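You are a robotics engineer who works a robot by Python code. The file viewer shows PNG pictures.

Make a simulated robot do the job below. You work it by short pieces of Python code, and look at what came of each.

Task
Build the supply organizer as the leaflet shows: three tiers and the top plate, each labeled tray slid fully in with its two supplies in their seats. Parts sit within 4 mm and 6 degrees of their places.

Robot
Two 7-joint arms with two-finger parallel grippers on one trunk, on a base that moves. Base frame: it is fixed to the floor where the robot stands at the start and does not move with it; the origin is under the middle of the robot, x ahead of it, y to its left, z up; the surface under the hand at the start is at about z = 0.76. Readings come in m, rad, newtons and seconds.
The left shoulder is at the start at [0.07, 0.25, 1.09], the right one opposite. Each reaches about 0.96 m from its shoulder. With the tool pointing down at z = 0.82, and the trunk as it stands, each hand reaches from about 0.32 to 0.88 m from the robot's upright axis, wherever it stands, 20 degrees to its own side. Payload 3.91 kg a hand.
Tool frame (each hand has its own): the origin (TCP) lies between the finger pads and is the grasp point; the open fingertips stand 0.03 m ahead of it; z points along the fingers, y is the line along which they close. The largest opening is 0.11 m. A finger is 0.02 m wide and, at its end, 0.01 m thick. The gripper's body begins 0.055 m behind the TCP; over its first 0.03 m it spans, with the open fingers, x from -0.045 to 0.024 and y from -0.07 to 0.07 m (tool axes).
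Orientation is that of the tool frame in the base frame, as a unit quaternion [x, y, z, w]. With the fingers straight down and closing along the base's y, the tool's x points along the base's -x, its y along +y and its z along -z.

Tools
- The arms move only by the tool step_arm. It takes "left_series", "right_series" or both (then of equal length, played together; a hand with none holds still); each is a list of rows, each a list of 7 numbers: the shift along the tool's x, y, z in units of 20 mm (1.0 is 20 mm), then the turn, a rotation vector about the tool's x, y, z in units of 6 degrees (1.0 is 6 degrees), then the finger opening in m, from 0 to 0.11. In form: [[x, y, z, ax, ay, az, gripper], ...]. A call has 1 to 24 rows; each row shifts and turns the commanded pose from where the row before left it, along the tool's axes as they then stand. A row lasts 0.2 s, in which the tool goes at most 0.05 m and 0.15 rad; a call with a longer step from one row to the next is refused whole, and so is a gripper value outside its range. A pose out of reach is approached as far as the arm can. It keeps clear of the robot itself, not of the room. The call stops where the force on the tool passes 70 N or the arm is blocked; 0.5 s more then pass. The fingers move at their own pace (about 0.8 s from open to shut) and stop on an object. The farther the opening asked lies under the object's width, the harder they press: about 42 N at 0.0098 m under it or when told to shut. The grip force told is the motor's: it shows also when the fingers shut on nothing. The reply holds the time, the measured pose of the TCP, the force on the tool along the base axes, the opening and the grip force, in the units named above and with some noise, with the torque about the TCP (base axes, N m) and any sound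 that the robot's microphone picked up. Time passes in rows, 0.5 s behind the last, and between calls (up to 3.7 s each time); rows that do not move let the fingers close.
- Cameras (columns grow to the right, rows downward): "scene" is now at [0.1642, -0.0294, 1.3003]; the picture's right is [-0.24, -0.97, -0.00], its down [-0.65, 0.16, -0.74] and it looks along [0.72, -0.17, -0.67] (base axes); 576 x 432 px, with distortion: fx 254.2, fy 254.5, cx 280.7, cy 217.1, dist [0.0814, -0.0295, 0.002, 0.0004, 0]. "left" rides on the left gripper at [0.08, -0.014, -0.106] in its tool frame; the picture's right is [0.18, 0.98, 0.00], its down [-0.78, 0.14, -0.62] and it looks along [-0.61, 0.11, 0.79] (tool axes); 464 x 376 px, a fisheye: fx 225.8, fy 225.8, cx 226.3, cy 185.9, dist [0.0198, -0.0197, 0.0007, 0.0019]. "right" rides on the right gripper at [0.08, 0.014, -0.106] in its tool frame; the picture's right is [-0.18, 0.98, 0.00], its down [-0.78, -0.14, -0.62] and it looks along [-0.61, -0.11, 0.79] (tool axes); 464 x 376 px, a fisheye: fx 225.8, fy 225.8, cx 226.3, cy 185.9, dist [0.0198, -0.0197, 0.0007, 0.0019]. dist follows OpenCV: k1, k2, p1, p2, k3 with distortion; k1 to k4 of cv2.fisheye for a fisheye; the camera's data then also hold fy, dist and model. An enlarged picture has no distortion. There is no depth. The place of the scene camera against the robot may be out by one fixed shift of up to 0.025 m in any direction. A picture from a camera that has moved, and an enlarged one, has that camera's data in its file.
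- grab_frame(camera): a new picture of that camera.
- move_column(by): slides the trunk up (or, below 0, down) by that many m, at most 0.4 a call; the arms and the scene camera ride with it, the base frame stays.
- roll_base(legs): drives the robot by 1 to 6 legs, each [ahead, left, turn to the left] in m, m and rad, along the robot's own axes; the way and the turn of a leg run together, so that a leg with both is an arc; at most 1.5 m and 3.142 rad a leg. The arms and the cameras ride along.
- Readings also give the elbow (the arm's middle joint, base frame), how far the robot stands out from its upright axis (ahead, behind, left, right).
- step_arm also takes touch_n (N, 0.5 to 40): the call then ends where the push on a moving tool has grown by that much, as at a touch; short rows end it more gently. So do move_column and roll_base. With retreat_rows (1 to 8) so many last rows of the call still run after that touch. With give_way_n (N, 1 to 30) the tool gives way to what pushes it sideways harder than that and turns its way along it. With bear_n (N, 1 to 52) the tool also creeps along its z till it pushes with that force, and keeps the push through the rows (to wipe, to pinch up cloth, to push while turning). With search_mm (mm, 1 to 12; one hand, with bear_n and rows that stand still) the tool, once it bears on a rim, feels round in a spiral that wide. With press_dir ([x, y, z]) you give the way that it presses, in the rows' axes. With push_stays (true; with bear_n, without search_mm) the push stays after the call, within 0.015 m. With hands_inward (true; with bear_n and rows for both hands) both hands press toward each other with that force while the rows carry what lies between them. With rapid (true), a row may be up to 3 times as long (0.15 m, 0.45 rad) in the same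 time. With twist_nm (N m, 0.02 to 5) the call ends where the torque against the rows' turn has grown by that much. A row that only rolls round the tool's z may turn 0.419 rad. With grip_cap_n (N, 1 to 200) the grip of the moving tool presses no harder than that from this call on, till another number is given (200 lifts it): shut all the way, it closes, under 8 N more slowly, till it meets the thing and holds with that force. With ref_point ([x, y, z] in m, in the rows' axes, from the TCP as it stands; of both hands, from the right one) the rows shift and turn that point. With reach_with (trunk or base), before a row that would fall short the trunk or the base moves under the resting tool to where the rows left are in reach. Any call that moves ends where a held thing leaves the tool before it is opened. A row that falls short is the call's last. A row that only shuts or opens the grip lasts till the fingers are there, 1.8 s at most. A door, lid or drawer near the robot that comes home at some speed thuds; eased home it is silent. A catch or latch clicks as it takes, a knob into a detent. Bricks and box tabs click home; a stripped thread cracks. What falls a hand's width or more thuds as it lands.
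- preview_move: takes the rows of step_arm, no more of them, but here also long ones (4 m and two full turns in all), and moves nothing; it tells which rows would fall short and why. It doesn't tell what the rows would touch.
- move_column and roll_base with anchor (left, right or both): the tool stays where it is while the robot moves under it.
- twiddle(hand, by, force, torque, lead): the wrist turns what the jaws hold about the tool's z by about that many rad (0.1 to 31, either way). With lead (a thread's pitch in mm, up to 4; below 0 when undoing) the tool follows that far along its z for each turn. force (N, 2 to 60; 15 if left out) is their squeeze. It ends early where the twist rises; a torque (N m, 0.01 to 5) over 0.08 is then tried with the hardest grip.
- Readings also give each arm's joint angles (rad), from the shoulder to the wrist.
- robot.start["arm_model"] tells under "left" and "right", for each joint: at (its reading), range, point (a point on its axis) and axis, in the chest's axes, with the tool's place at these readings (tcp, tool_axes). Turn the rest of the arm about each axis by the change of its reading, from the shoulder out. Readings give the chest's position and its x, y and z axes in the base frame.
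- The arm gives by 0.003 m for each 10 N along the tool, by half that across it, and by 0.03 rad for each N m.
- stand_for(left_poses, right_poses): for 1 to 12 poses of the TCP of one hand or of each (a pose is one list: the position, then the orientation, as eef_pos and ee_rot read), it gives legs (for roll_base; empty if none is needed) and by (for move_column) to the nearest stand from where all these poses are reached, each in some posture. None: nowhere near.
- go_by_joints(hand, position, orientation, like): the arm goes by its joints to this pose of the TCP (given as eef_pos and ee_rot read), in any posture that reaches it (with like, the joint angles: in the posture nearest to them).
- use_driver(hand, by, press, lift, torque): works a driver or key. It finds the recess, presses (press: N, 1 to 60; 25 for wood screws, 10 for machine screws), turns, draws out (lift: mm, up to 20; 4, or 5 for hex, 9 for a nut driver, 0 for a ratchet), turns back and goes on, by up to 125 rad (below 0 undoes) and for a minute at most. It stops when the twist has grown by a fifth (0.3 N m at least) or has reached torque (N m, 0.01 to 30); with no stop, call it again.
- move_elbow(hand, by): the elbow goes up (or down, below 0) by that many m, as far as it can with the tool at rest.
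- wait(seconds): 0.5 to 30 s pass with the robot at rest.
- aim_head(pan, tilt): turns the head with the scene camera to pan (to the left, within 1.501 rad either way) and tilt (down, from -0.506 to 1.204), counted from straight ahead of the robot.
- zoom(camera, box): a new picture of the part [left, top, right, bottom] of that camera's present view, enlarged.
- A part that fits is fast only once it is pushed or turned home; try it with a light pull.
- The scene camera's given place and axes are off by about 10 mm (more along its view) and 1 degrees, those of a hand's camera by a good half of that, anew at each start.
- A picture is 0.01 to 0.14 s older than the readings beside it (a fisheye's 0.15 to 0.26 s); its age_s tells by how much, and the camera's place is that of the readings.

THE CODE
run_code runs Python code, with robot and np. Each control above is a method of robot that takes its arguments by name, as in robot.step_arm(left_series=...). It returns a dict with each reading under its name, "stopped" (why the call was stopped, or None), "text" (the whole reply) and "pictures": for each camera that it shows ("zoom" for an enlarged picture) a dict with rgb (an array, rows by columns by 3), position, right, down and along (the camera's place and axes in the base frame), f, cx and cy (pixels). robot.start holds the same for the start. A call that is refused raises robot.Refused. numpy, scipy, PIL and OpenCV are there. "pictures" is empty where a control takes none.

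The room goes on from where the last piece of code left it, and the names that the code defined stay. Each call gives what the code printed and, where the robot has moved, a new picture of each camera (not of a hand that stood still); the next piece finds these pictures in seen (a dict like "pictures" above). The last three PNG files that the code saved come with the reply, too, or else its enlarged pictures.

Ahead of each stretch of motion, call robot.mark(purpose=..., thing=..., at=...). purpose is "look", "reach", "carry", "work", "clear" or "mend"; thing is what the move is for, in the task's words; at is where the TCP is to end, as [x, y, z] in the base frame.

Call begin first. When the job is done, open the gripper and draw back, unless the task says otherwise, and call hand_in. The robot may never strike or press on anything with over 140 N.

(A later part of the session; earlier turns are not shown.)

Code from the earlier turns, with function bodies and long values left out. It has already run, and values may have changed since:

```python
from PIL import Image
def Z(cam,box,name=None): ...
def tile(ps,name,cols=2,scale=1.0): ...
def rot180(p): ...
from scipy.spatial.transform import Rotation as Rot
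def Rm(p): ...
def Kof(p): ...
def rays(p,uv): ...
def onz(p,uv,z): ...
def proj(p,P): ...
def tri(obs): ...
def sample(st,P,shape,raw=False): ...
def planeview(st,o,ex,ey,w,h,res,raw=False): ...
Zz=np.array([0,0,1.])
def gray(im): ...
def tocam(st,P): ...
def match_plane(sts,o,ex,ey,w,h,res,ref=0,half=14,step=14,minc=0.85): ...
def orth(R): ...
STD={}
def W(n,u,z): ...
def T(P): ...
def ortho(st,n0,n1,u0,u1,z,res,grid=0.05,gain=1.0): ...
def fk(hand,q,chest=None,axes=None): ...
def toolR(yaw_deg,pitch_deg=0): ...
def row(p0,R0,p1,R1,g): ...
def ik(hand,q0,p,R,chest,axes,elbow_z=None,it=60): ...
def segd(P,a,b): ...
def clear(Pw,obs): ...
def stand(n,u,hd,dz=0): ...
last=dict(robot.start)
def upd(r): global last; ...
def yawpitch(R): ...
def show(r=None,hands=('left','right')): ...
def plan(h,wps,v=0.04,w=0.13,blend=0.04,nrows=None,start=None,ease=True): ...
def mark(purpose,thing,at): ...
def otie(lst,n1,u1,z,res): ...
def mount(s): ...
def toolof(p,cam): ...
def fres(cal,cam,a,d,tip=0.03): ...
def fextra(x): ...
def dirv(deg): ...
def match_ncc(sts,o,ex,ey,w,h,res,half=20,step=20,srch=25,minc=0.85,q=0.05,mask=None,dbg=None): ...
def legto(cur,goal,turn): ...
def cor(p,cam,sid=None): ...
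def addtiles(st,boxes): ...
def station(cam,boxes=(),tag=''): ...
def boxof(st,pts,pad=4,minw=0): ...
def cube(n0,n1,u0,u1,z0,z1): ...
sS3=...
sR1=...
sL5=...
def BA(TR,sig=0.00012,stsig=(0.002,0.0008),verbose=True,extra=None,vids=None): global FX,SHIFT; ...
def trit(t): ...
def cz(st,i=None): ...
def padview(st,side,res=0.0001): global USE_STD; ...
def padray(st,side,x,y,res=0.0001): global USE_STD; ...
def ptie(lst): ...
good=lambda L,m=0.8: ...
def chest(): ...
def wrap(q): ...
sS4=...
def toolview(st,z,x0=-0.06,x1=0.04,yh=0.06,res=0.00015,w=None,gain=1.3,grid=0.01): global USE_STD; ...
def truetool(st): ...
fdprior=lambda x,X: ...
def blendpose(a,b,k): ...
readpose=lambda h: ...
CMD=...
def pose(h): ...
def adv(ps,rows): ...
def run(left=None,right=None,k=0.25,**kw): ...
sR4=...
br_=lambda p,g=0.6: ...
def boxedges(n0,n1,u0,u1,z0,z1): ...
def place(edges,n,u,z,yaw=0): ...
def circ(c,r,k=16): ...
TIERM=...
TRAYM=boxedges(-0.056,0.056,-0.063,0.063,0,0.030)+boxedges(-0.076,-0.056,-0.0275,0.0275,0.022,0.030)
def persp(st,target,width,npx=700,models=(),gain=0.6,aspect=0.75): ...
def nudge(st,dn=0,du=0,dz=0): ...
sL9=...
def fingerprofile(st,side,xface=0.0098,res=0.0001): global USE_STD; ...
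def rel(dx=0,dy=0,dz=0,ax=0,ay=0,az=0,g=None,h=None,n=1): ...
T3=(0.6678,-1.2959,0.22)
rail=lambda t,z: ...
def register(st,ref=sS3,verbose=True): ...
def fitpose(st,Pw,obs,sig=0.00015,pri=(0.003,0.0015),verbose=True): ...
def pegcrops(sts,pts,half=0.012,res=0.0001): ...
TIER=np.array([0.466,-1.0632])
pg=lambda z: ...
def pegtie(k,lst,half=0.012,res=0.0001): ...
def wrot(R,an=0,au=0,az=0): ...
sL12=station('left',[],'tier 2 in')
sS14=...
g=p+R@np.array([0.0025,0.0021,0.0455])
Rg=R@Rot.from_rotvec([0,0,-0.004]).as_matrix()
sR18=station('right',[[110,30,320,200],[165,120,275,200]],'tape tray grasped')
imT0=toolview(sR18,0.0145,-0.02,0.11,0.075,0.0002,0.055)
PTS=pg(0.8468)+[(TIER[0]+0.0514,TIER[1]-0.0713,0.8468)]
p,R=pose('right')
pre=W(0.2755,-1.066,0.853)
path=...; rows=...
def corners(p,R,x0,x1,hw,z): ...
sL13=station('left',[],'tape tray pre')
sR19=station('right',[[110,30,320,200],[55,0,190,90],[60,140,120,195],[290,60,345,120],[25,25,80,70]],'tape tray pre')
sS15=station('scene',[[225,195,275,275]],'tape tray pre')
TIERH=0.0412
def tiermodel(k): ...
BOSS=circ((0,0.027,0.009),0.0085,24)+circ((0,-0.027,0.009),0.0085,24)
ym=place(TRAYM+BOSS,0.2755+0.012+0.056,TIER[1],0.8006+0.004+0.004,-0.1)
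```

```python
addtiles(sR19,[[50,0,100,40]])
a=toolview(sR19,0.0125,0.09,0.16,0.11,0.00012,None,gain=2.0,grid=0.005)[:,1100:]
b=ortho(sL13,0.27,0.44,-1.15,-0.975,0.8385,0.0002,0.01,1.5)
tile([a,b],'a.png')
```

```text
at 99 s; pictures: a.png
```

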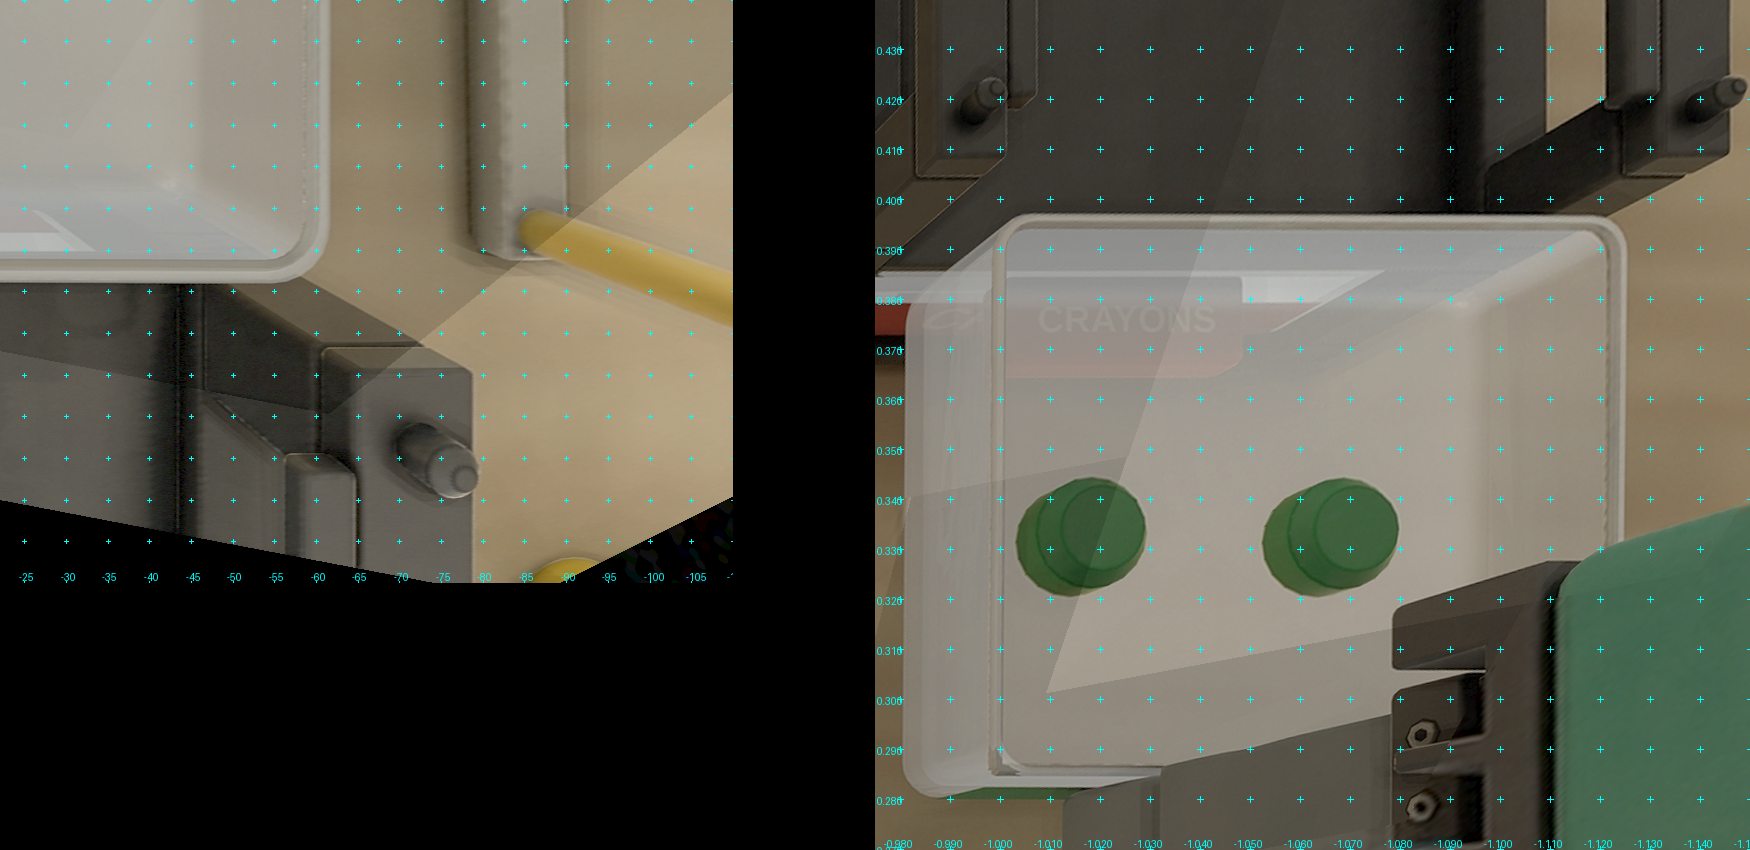

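```python
p,R=pose('right')
R1=wrot(R,au=0.005)
p1=p+W(0.005,-0.0009,-0.0012); p2=p1+W(0.125,0,0)
rows1,pa=plan('right',[(p1,R1,None)],nrows=1,ease=False)
rows2,_=plan('right',[(p2,R1,None)],v=0.0075,start=pa[-1],ease=False)
print(T(R1[:,0]),T(R[:,0]))
mark('work','tape tray',p2)
n0=T(readpose('right')[0])[0]
r=run(right=rows1+rows2,touch_n=4)
print('travel',T(readpose('right')[0])[0]-n0)
```

```text
[ 1.      0.0028 -0.0043] [1.     0.0028 0.0007]
t 105.4 stopped stopped in row 18 (right hand): the force on the tool changed by as much as was asked; the commanded pose now lies on the row's line, as far along as the tool got base [0.4227, -0.9765, 0.449] chest z 1.0963
  right T [ 0.4003 -1.0678  0.852 ] yaw 0.29 z [-0.004 -0.001 -1.   ] F [-0.   1.8 -0.7] M [0.   0.1  0.08] w 0.0548 gf 42.4 elb [ 0.399 -1.429  1.124] q [ 1.66  0.34 -1.8   1.99 -1.58  1.35  1.63]
  > right joints allow a turn about the tool's z of: [1.396, -4.538]
  > stopped in row 18 (right hand): the force on the tool changed by as much as was asked; the commanded pose now lies on the row's line, as far along as the tool got
  read-cmd mm [-5.  -0.8  0.5] mrad [-1.9  0.1  2.2]
travel 0.12585674334990732
at 105 s; pictures: scene, right
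```

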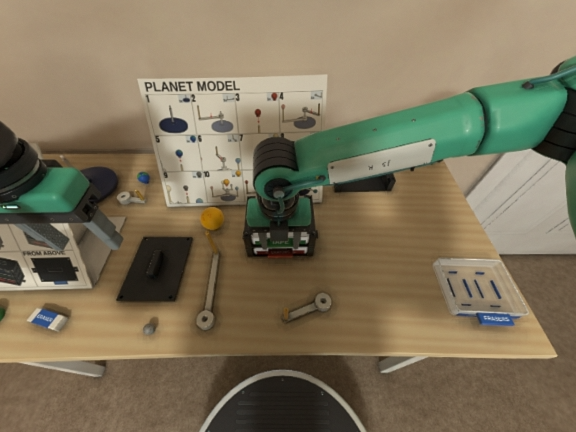

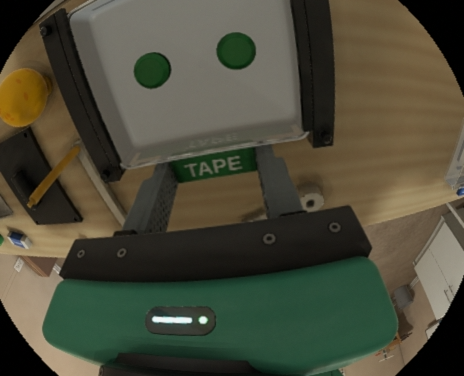

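```python
sR20=station('right',[[90,90,200,195],[250,70,345,160],[40,0,150,90]],'tape tray in'); sR20['w']=0.055
Image.fromarray(toolview(sR20,0.0105,-0.02,0.135,0.09,0.0002,0.055,gain=1.8)).save('a.png')
sL14=station('left',[[365,95,410,140],[315,72,362,118]],'tape1'); addtiles(sL14,[boxof(sL14,cube(0.39,0.53,-1.145,-0.98,0.76,0.85),2)])
tile([ortho(st,0.245,0.315,-0.525,-0.455,0.7795,0.00014,0.01,1.3) for st in (sL5,sL9,sS4)]+[ortho(st,0.68,0.75,-1.545,-1.475,0.7795,0.00014,0.01,1.3) for st in (sS3,sR1,sR4)],'b.png',cols=3)
```

```text
at 105 s; pictures: a.png, b.png
```

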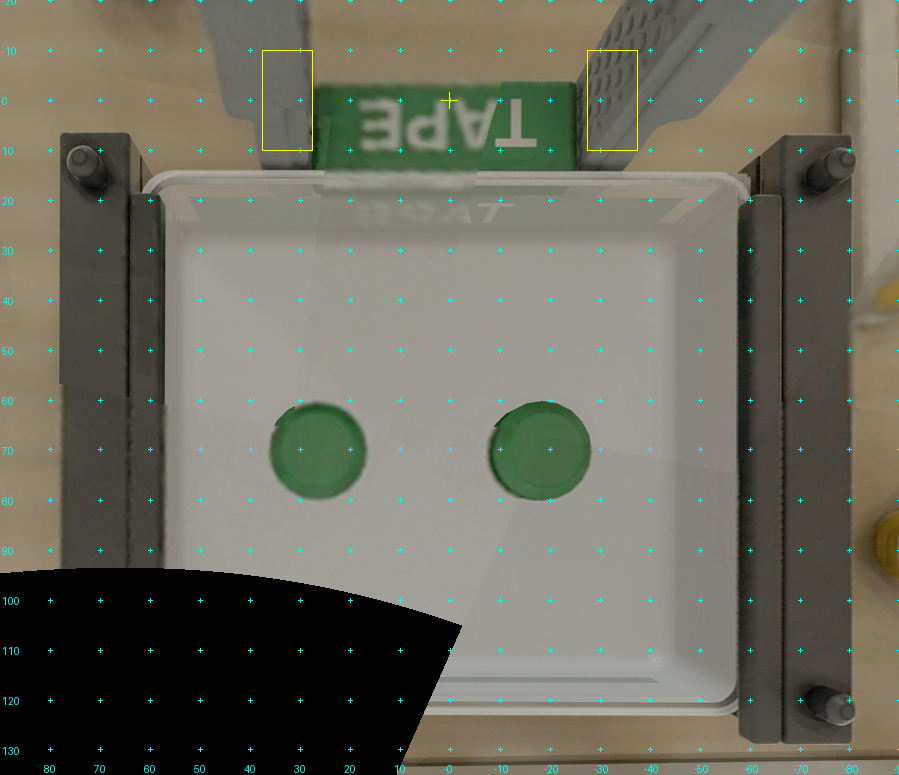

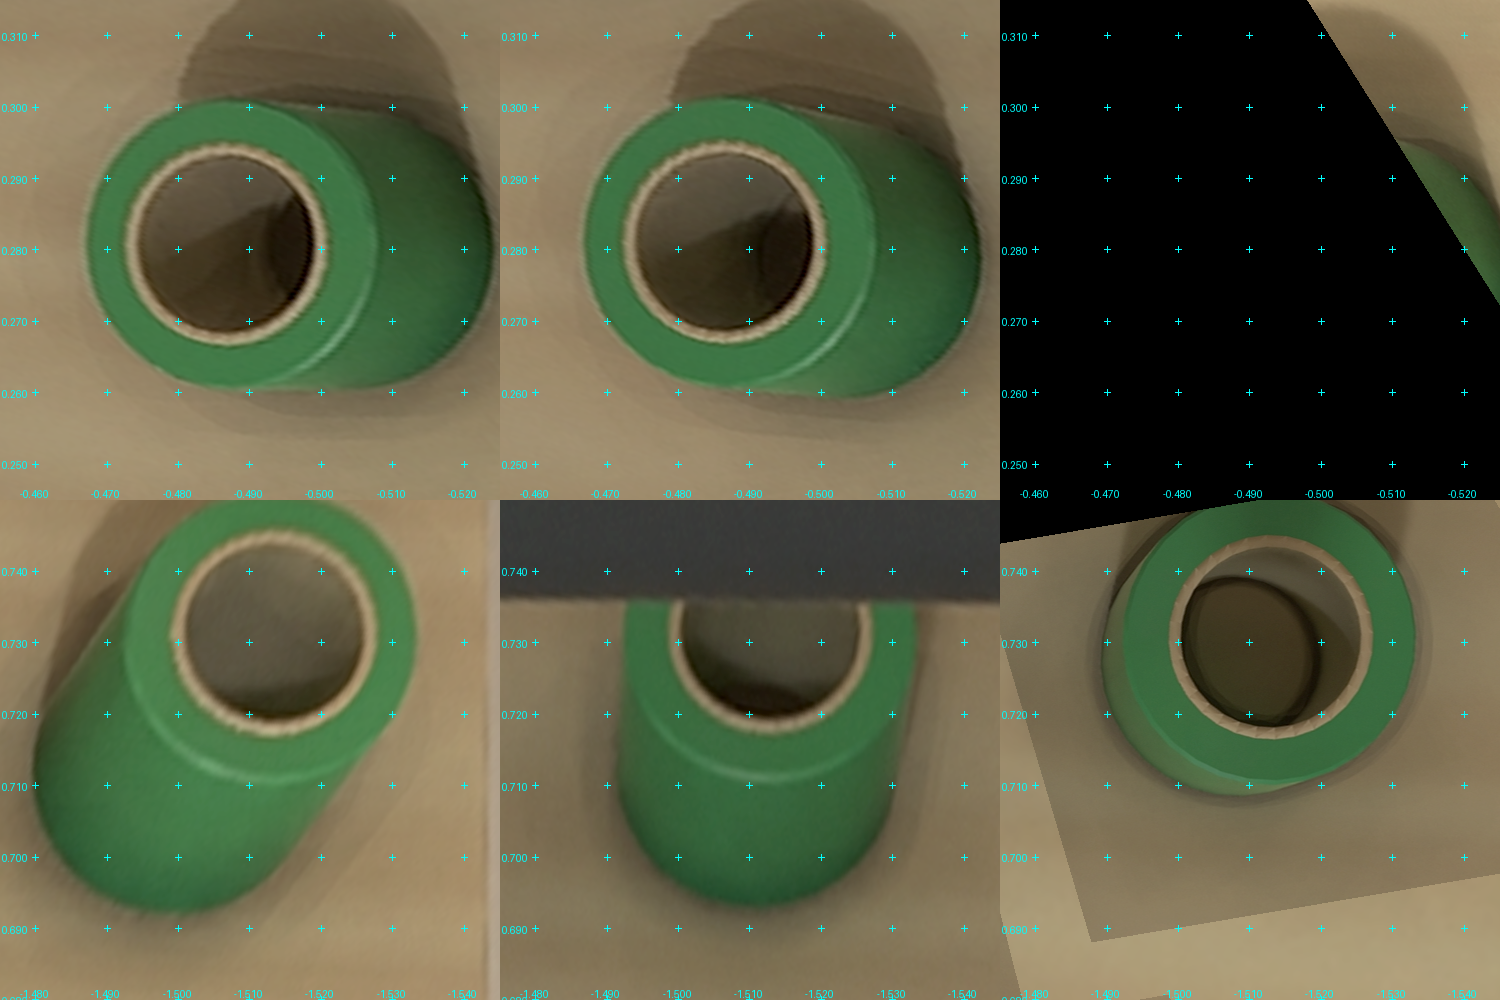

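```python
TAPE1=(0.281,-0.4868); TAPE2=(0.731,-1.513)
p,R=pose('right')
Rt2=toolR(158,20); gT2=W(*TAPE2,0.774)-Rt2[:,2]*0.024
hov=gT2-Rt2[:,2]*0.06
p0=p+W(0.0005,0.0006,-0.0007)
rows0,_=plan('right',[(p0,R,None)],nrows=1)
rows,path=plan('right',[(p0+W(-0.012,0,0.065),R,0.07),(W(0.56,-1.33,0.93),toolR(95,8),0.065),(hov,Rt2,0.062)],v=0.045,w=0.148,blend=0.04,start=(p0,R),nrows=22)
for r_,(pp,_) in zip(rows,path): r_[6]=0.07 if T(pp)[1]>-1.2 else 0.062
print(len(rows),max(np.linalg.norm(r_[3:6])*np.radians(6) for r_ in rows),max(np.linalg.norm(r_[:3])*0.02 for r_ in rows))
ch,ax=chest(); q=np.array(last['right_joint angles'])
for pp,RR in path[3::3]+[(gT2,Rt2)]:
    q,e=ik('right',q,pp,RR,ch,ax); P,_=fk('right',q,ch,ax); print(q.round(2),T(P[3]).round(2),T(P[5]).round(2),round(e,4))
al=rows0+[[0]*6+[0.07]]+rows
print(robot.preview_move(right_series=[[float(x) for x in r_] for r_ in al])['text'])
q_=cz(sS3); print('table back edge',T(onz(q_,[(340,233.5),(400,231)],0.7605)))
```

```text
22 0.1448851039664657 0.03080811999004844
[ 1.75  0.47 -1.74  1.99 -1.44  1.45  1.2 ] [ 0.38 -1.47  1.16] [ 0.42 -1.11  1.11] 0.0
[ 1.75  0.6  -1.75  1.93 -1.45  1.52  0.57] [ 0.35 -1.52  1.16] [ 0.47 -1.17  1.11] 0.0
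[ 1.75  0.7  -1.76  1.83 -1.48  1.56 -0.06] [ 0.33 -1.55  1.15] [ 0.51 -1.23  1.11] 0.0
[ 1.75  0.77 -1.78  1.7  -1.54  1.58 -0.69] [ 0.31 -1.58  1.15] [ 0.55 -1.3   1.12] 0.0
[ 1.72  0.81 -1.81  1.58 -1.67  1.47 -1.26] [ 0.3  -1.59  1.14] [ 0.59 -1.36  1.09] 0.0
[ 1.67  0.84 -1.84  1.4  -1.75  1.28 -1.85] [ 0.3  -1.59  1.12] [ 0.62 -1.42  1.06] 0.0
[ 1.61  0.83 -1.83  1.23 -1.73  1.12 -2.29] [ 0.3  -1.59  1.1 ] [ 0.64 -1.48  1.03] 0.0
[ 1.52  0.76 -1.83  1.08 -1.72  1.03 -2.35] [ 0.32 -1.57  1.08] [ 0.66 -1.49  0.98] 0.0
every row is in reach
table back edge [[ 0.7783 -1.3041  0.7605]
 [ 0.7788 -1.5054  0.7605]]
at 105 s; pictures: scene
```

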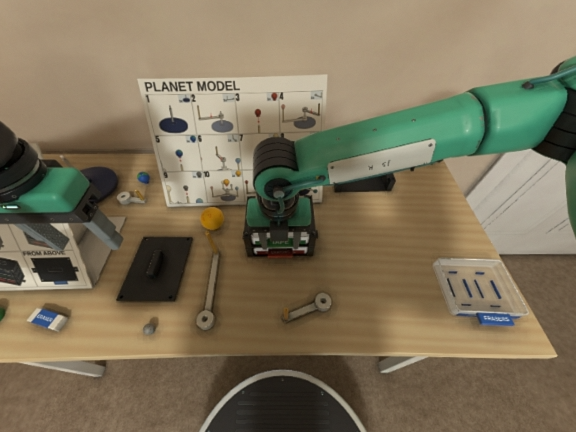

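```python
mark('clear','tape tray',p0+W(-0.012,0,0.065))
r=run(right=al)
sR21=station('right',[[170,90,270,190]],'over tape 2'); sR21['w']=0.062
print('cam',T(toolof(sR21['base'],'right')[0]),yawpitch(toolof(sR21['base'],'right')[1]),T(hov))
sS16=station('scene',[[232,180,332,262],[160,120,250,210],[230,65,310,135],[240,120,330,200],[395,105,475,175]],'tape tray released'); register(sS16)
tile([ortho(sR21,0.69,0.77,-1.553,-1.473,0.7795,0.00014,0.01,1.3),ortho(sS16,0.385,0.535,-1.15,-0.975,0.818,0.00026,0.01,1.3),sS16['tiles'][4]],'a.png',cols=3)
```

```text
t 111.3 stopped None base [0.4227, -0.9765, 0.449] chest z 1.1016
  right T [ 0.7004 -1.5029  0.8523] yaw 157.72 z [ 0.319 -0.126 -0.939] F [ 0.4 -0.6 -0.8] M [-0.02 -0.01 -0.01] w 0.0618 gf 0.0 elb [ 0.293 -1.601  1.104] q [ 1.59  0.85 -1.8   1.26 -1.76  1.13 -2.27]
  > right joints allow a turn about the tool's z of: [5.236, -0.698]
  read-cmd mm [-4.  -0.7 -0.6] mrad [ 3.2 -2.5 -3.5]
cam [ 0.7015 -1.5037  0.8523] (np.float64(157.6465291125133), array([ 0.3204, -0.1282, -0.9386])) [ 0.7044 -1.5022  0.8529]
station 55 sift 439 ncc 197
st 55 n 197 corr [-1.8 -0.3 -1.5  0.   0.6  0.3] med mrad 0.05626714481668421
at 111 s; pictures: scene, right
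```

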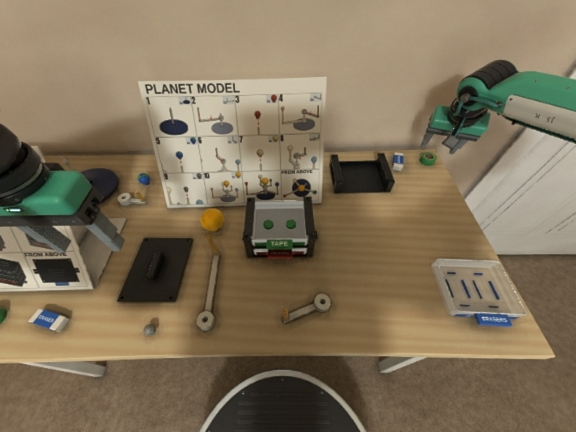

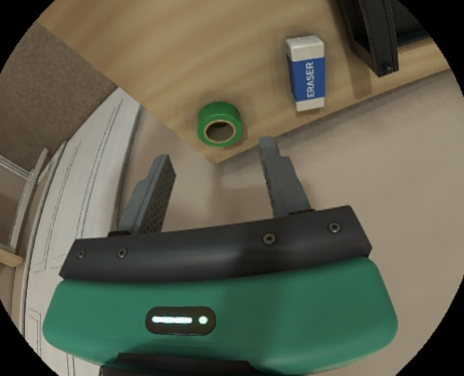

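View /workdir/runs/start0/a.png

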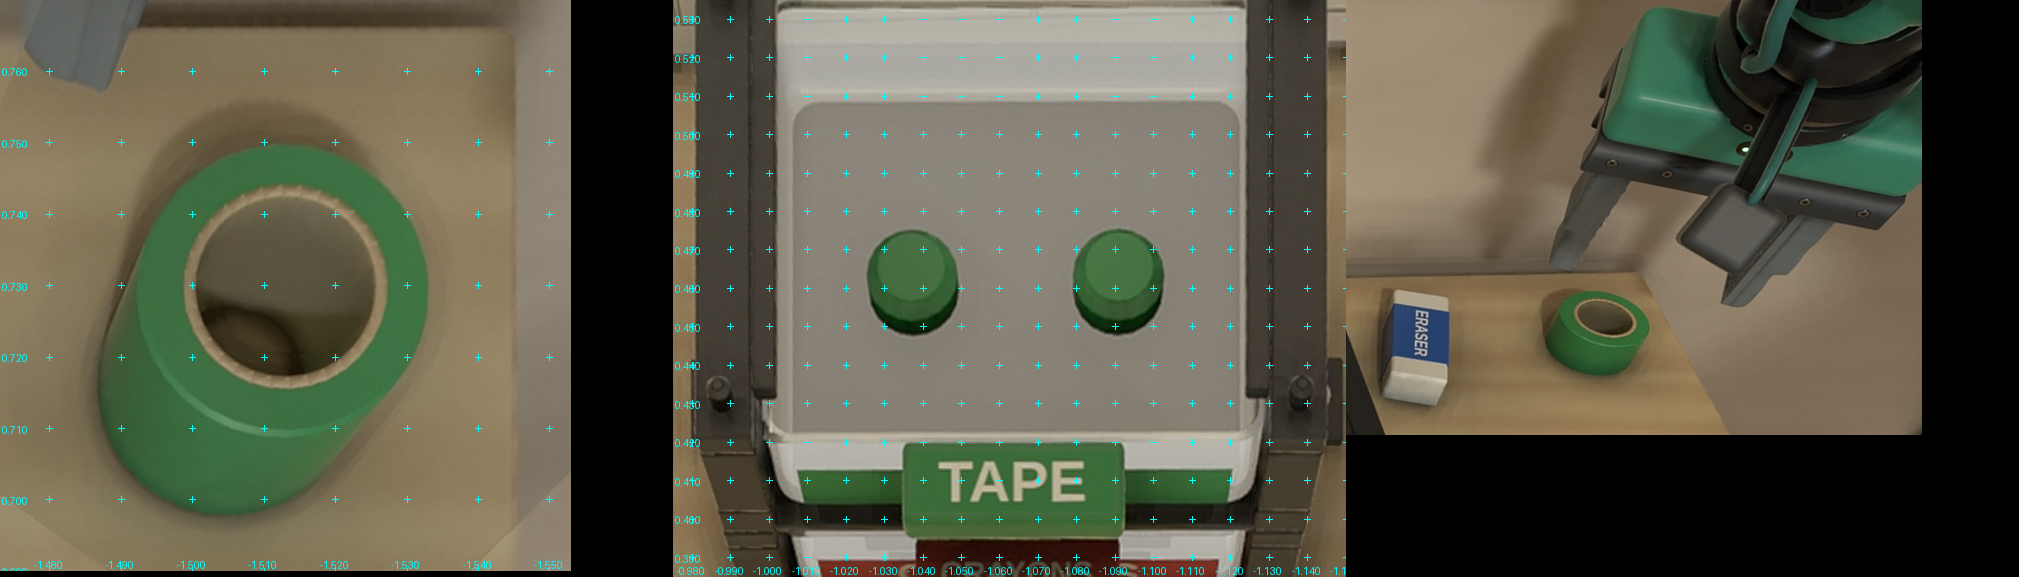

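```python
pc,Rc=toolof(sR21['base'],'right'); CMD['right']=blendpose(readpose('right'),(pc,Rc),0.5); p,R=pose('right')
g=p+(W(0.730,-1.513,0.774)-Rt2[:,2]*0.024-pc)
rows,_=plan('right',[(g,Rt2,0.056)],v=0.025)
mark('reach','tape roll',g)
r=run(right=rows+[[0]*6+[0.034]])
assert 0.036<r['right_width']<0.043
sR22=station('right',[[165,115,270,215]],'tape 2 grasped'); sR22['w']=0.04
pc,Rc=toolof(sR22['base'],'right'); print('cam',T(pc),yawpitch(Rc))
Image.fromarray(ortho(sR22,0.69,0.77,-1.553,-1.473,0.7795,0.00014,0.01,1.3)).save('a.png')
```

```text
t 113.0 stopped None base [0.4227, -0.9765, 0.449] chest z 1.0939
  right T [ 0.7237 -1.51    0.7967] yaw 158.31 z [ 0.316 -0.123 -0.941] F [ 0.1 -0.6  0.6] M [ 0.02 -0.01  0.03] w 0.0394 gf 25.2 elb [ 0.315 -1.579  1.069] q [ 1.5   0.78 -1.78  1.1  -1.75  1.06 -2.35]
  > right joints allow a turn about the tool's z of: [5.411, -0.524]
  read-cmd mm [ 1.8 -0.4  0.2] mrad [3.2 1.8 6.3]
cam [ 0.7238 -1.5105  0.7976] (np.float64(158.09583469227104), array([ 0.314 , -0.1255, -0.9411]))
at 113 s; pictures: scene, right, a.png
```

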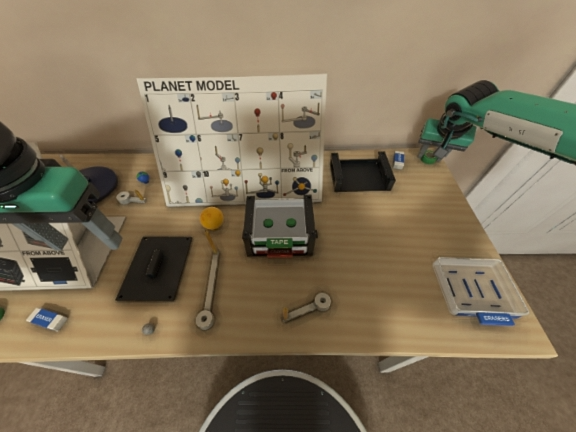

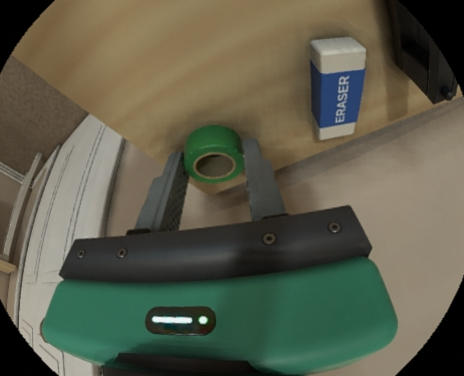

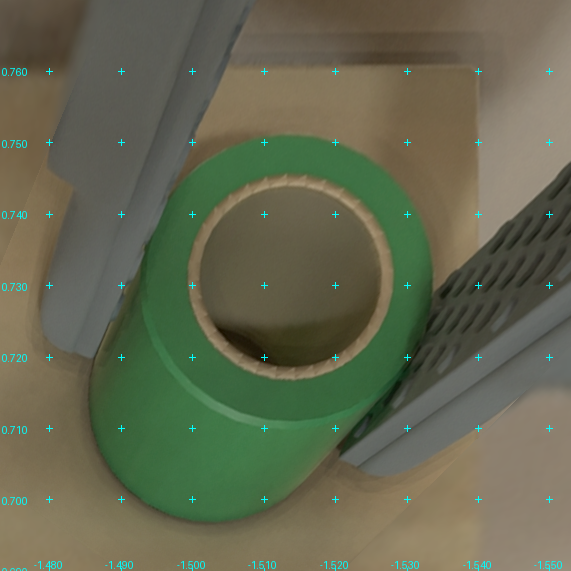

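```python
tin=Rc.T@(W(0.7312,-1.5137,0.7795)-pc); print(tin, Rc.T@Zz)
p,R=pose('right')
Rp=toolR(90,20)
hov=W(0.468,-1.0945,0.8455)-Rp@tin
rows,path=plan('right',[(p-R[:,2]*0.10,R,None),(W(0.53,-1.25,0.935),toolR(115,20),None),(hov+W(0,-0.005,0.055),Rp,None),(hov,Rp,None)],v=0.048,w=0.14,blend=0.035)
print(len(rows)); print(np.array([T(pp+RR@tin) for pp,RR in path]).round(3).T)
mark('carry','tape roll',hov-[0,0,0.019])
r=run(right=rows)
sR23=station('right',[[165,115,270,215],[150,40,290,140],[100,60,190,200],[250,50,350,190]],'tape 2 hover'); sR23['w']=0.04
pc,Rc=toolof(sR23['base'],'right'); print('cam',T(pc),yawpitch(Rc),'tape',T(pc+Rc@tin))
sS17=station('scene',[[245,185,325,250]],'tape 2 hover')
zt=T(pc+Rc@tin)[2]
tile([ortho(sR23,0.41,0.52,-1.135,-1.005,zt,0.0002,0.01,1.3),ortho(sR23,0.41,0.52,-1.135,-1.005,0.818,0.0002,0.01,1.3),br_(sS17['tiles'][0],0.8)],'a.png',cols=3)
```

```text
[-0.0015 -0.0002  0.0198] [-0.3381  0.0007 -0.9411]
15
[[ 0.722  0.707  0.688  0.664  0.639  0.613  0.588  0.563  0.538  0.518  0.501  0.484  0.47   0.468  0.468]
 [-1.51  -1.504 -1.485 -1.45  -1.412 -1.375 -1.338 -1.301 -1.263 -1.222 -1.18  -1.137 -1.103 -1.096 -1.095]
 [ 0.802  0.845  0.873  0.882  0.889  0.895  0.902  0.909  0.915  0.913  0.909  0.904  0.89   0.861  0.846]]
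t 117.1 stopped None base [0.4227, -0.9765, 0.449] chest z 1.091
  right T [ 0.4668 -1.0863  0.8652] yaw 90.07 z [-0.003 -0.345 -0.939] F [-0.4  0.2 -0.7] M [ 0.01 -0.06  0.  ] w 0.0394 gf 25.2 elb [ 0.409 -1.378  1.126] q [ 1.66  0.21 -1.8   1.71 -1.54  1.7  -0.09]
  > right joints allow a turn about the tool's z of: [3.142, -2.793]
  read-cmd mm [-1.4  0.1  1.6] mrad [-3.4  3.2  0.1]
cam [ 0.4668 -1.0871  0.865 ] (np.float64(90.075940945632), array([-0.0048, -0.344 , -0.939 ])) tape [ 0.4665 -1.0953  0.8469]
at 117 s; pictures: scene, right, a.png
```

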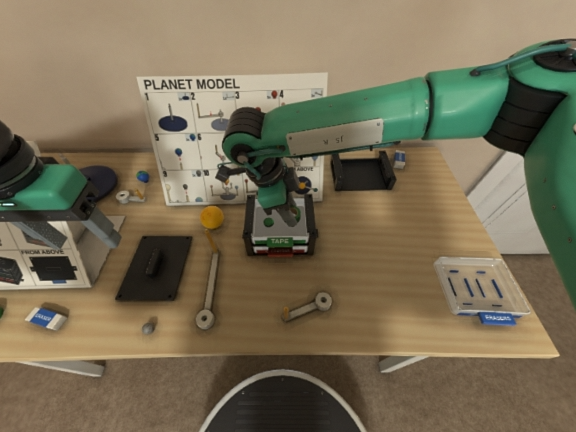

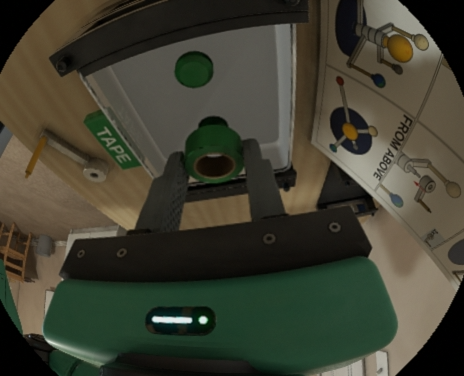

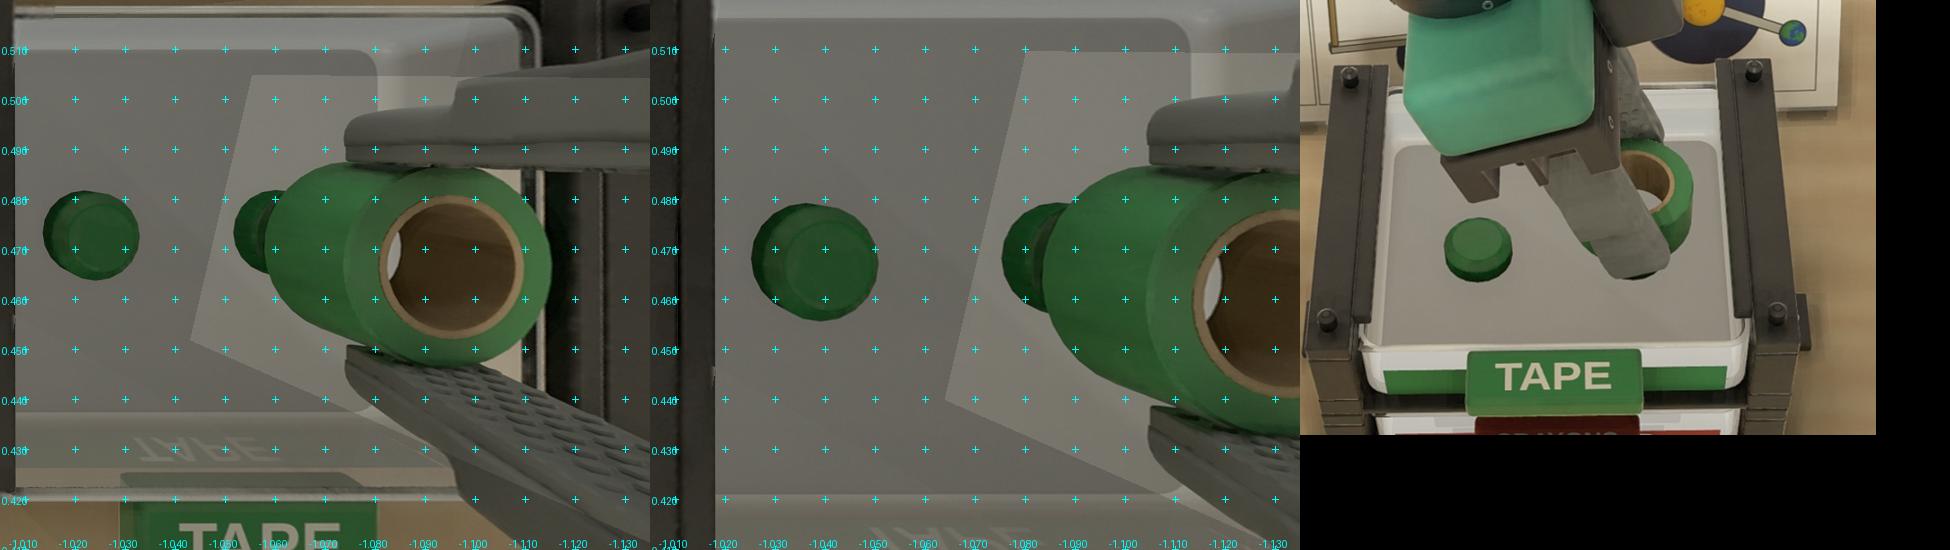

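```python
p,R=pose('right')
p1=p+W(0.0002,0.0012,-0.006); R1=wrot(R,au=-0.002)
rows1,pa=plan('right',[(p1,R1,None)],nrows=1,ease=False)
rows2,_=plan('right',[(p1-[0,0,0.0175],R1,None)],nrows=5,start=pa[-1],ease=False)
z0=last['right_eef_pos'][2]
r=run(right=rows1+rows2,touch_n=3)
print('descended',z0-r['right_eef_pos'][2])
sS18=station('scene',[[245,185,325,250]],'tape 2 down')
sR24=station('right',[[150,60,290,215]],'tape 2 down'); sR24['w']=0.04
tile([br_(sS18['tiles'][0],0.8),br_(sR24['tiles'][0],0.7)],'a.png')
```

```text
t 118.6 stopped stopped in row 5 (right hand): the force on the tool changed by as much as was asked; the commanded pose now lies on the row's line, as far along as the tool got base [0.4227, -0.9765, 0.449] chest z 1.091
  right T [ 0.4677 -1.0833  0.8501] yaw 90.07 z [-0.003 -0.345 -0.939] F [-0.8  0.2  0.4] M [0.01 0.02 0.05] w 0.0394 gf 25.3 elb [ 0.412 -1.374  1.113] q [ 1.64  0.2  -1.82  1.7  -1.56  1.68 -0.09]
  > right joints allow a turn about the tool's z of: [3.316, -2.793]
  > stopped in row 5 (right hand): the force on the tool changed by as much as was asked; the commanded pose now lies on the row's line, as far along as the tool got
  read-cmd mm [-0.4  1.8  9.6] mrad [-2.5  4.4  0. ]
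descended 0.015100000000000002
at 119 s; pictures: scene, right, a.png
```

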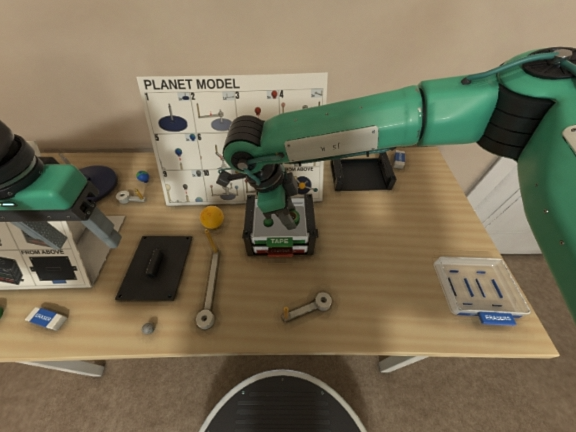

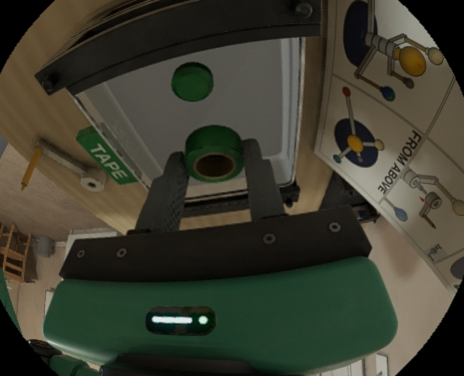

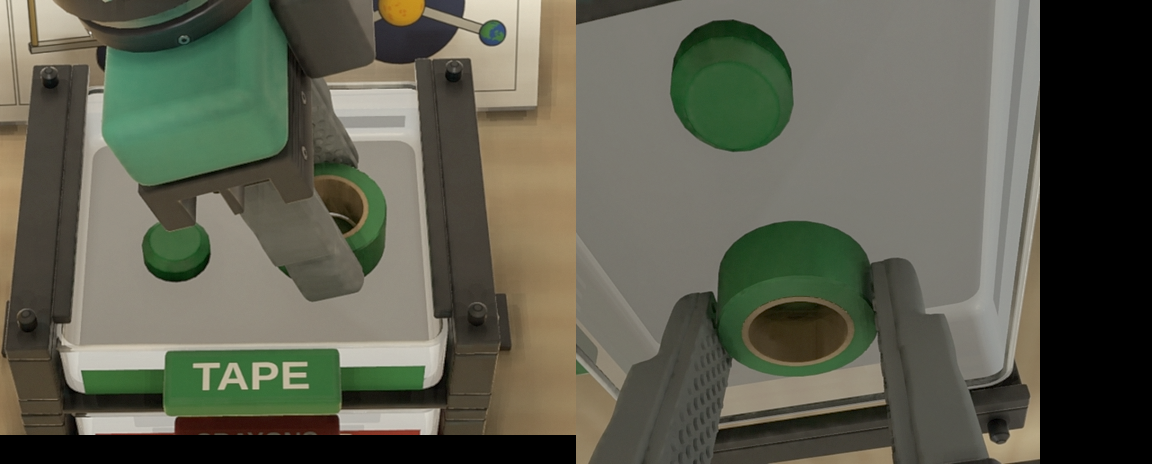

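```python
pc,Rc=toolof(sR24['base'],'right'); tp=T(pc+Rc@tin); print('tape',tp)
addtiles(sS18,[[160,120,250,210],[230,65,310,110],[278,205,306,232]]); register(sS18)
sL15=station('left',[],'tape 2 down'); addtiles(sL15,[boxof(sL15,cube(0.43,0.50,-1.12,-1.02,0.805,0.835),2),[35,180,135,260],[20,240,80,315]]); register(sL15)
tile([ortho(sR24,0.43,0.50,-1.125,-1.015,tp[2],0.00015,0.005,1.4),ortho(sR24,0.43,0.50,-1.125,-1.015,0.819,0.00015,0.005,1.4),ortho(sS18,0.43,0.50,-1.125,-1.015,0.8305,0.00015,0.005,1.4),ortho(sL15,0.43,0.50,-1.125,-1.015,0.8305,0.00015,0.005,1.4)],'a.png',cols=2)
```

```text
tape [ 0.4672 -1.0924  0.8328]
station 59 sift 113 ncc 58
st 59 n 58 corr [-1.1 -0.2 -0.3  0.5 -0.1 -0.1] med mrad 0.053769703921067585
station 61 sift 56 ncc 22
st 61 n 22 corr [-3.2  5.4 -2.5 -0.3  4.2 -0.3] med mrad 0.126438418046363
at 119 s; pictures: a.png
```

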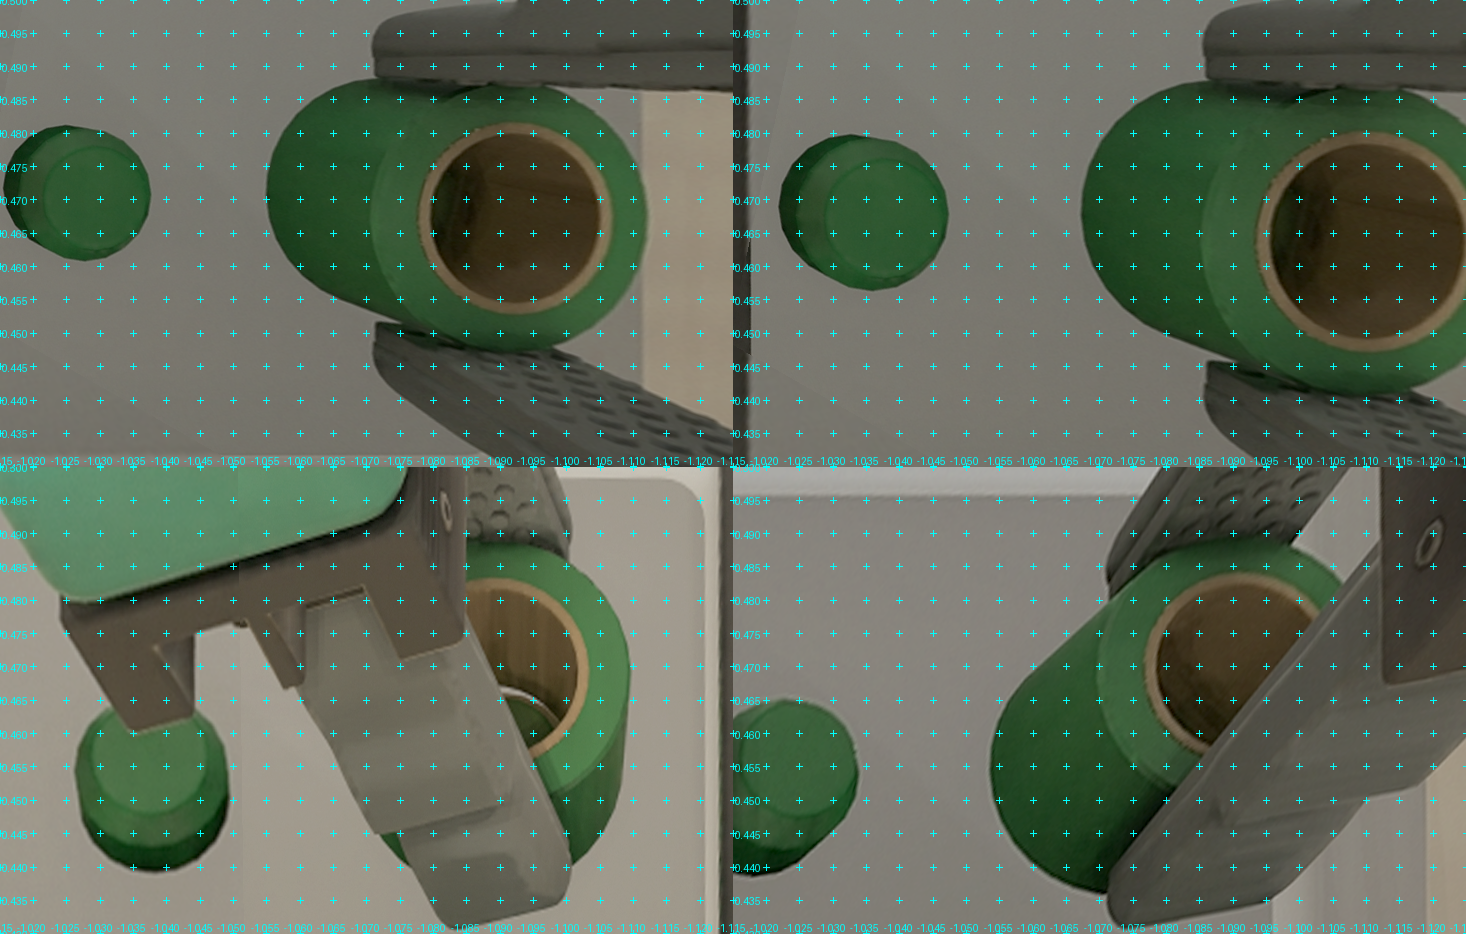

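```python
p,R=pose('right')
p1=p+W(-0.0006,-0.0015,0)
rows1,pa=plan('right',[(p1,R,None)],nrows=1,ease=False)
rows2,_=plan('right',[(p1-[0,0,0.009],R,None)],nrows=4,start=pa[-1],ease=False)
z0=last['right_eef_pos'][2]
r=run(right=rows1+rows2,touch_n=5)
print('descended',z0-r['right_eef_pos'][2])
sS19=station('scene',[[245,185,325,250],[278,205,306,232]],'tape 2 down2'); STD[sS19['id']]=STD[sS16['id']]
tile([br_(sS19['tiles'][0],0.8),ortho(sS19,0.43,0.50,-1.125,-1.015,0.827,0.00015,0.005,1.4)],'a.png')
```

```text
t 120.3 stopped stopped in row 5 (right hand): the force on the tool changed by as much as was asked; the commanded pose now lies on the row's line, as far along as the tool got base [0.4227, -0.9765, 0.449] chest z 1.091
  right T [ 0.468  -1.0856  0.8436] yaw 90.07 z [-0.003 -0.345 -0.939] F [-0.1  0.8 -0.2] M [-0.    0.02  0.  ] w 0.0394 gf 25.5 elb [ 0.409 -1.379  1.115] q [ 1.64  0.21 -1.82  1.7  -1.57  1.68 -0.09]
  > right joints allow a turn about the tool's z of: [3.142, -2.793]
  > stopped in row 5 (right hand): the force on the tool changed by as much as was asked; the commanded pose now lies on the row's line, as far along as the tool got
  read-cmd mm [ 0.9 -0.9  2.5] mrad [ 0. -0.  0.]
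descended 0.00649999999999995
at 120 s; pictures: scene, right, a.png
```

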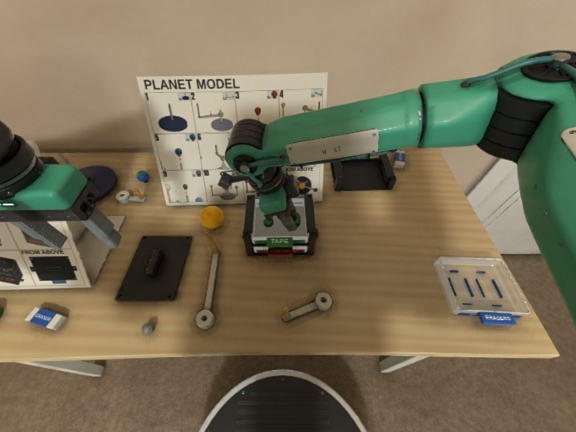

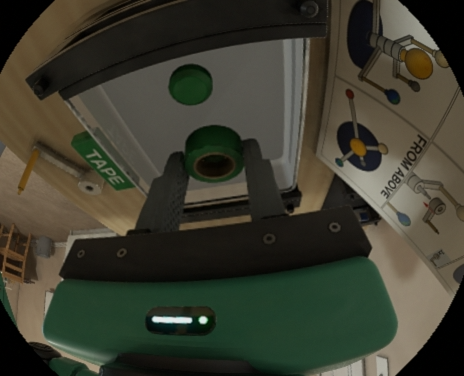

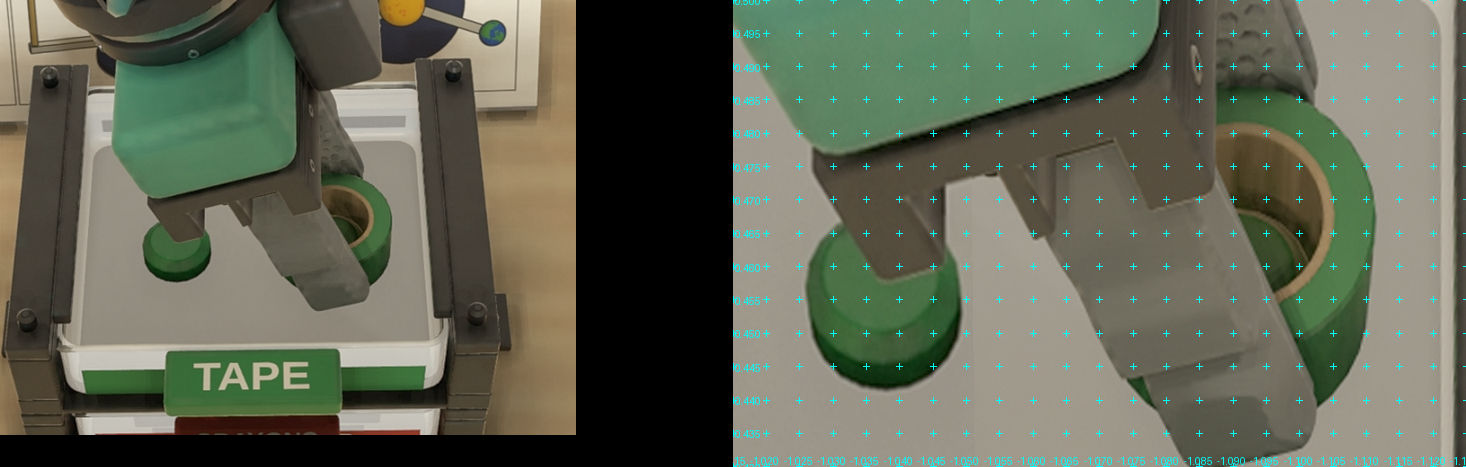

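```python
p,R=pose('right')
R3=toolR(180+T3[2]); hov=rail(T3,0.86)
rows,path=plan('right',[(p+W(0,0.008,0.07),R,0.054),(W(0.58,-1.27,0.93),toolR(140,8),0.045),(hov+[0,0,0.03],R3,0.04),(hov,R3,0.04)],v=0.045,w=0.14,blend=0.035)
for r_,(pp,_) in zip(rows,path): r_[6]=0.054 if T(pp)[1]>-1.15 else 0.04
print(len(rows))
mark('clear','tape roll',p+W(0,0.008,0.07))
r=run(right=[[0]*6+[0.054]]+rows)
sS20=station('scene',[[232,180,332,262],[160,120,250,210],[230,65,310,135],[240,120,330,200]],'tape 2 in'); register(sS20)
sR25=station('right',[[175,40,265,200],[230,40,410,200]],'over tier 3'); sR25['w']=0.04
tile([ortho(sS20,0.385,0.535,-1.15,-0.975,0.8268,0.00026,0.01,1.3),ortho(sS20,0.385,0.535,-1.15,-0.975,0.816,0.00026,0.01,1.3),toolview(sR25,0.060,-0.08,0.075,0.05,0.00026,0.04,gain=1.9)],'a.png',cols=3)
```

```text
16
t 125.0 stopped None base [0.4227, -0.9765, 0.449] chest z 1.0979
  right T [ 0.6674 -1.3631  0.8607] yaw 179.81 z [ 0.003  0.003 -1.   ] F [ 0.3 -0.   0.5] M [ 0.    0.03 -0.03] w 0.0394 gf 0.0 elb [ 0.343 -1.543  1.095] q [ 1.57  0.66 -1.68  1.24 -1.54  1.45 -2.57]
  > right joints allow a turn about the tool's z of: [5.585, -0.349]
  read-cmd mm [-0.7  1.3  0.7] mrad [ 3.4 -2.8 -7.1]
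station 63 sift 429 ncc 197
st 63 n 197 corr [-1.7 -0.2 -1.4 -0.   0.4  0.4] med mrad 0.062383721499057604
at 125 s; pictures: scene, right
```

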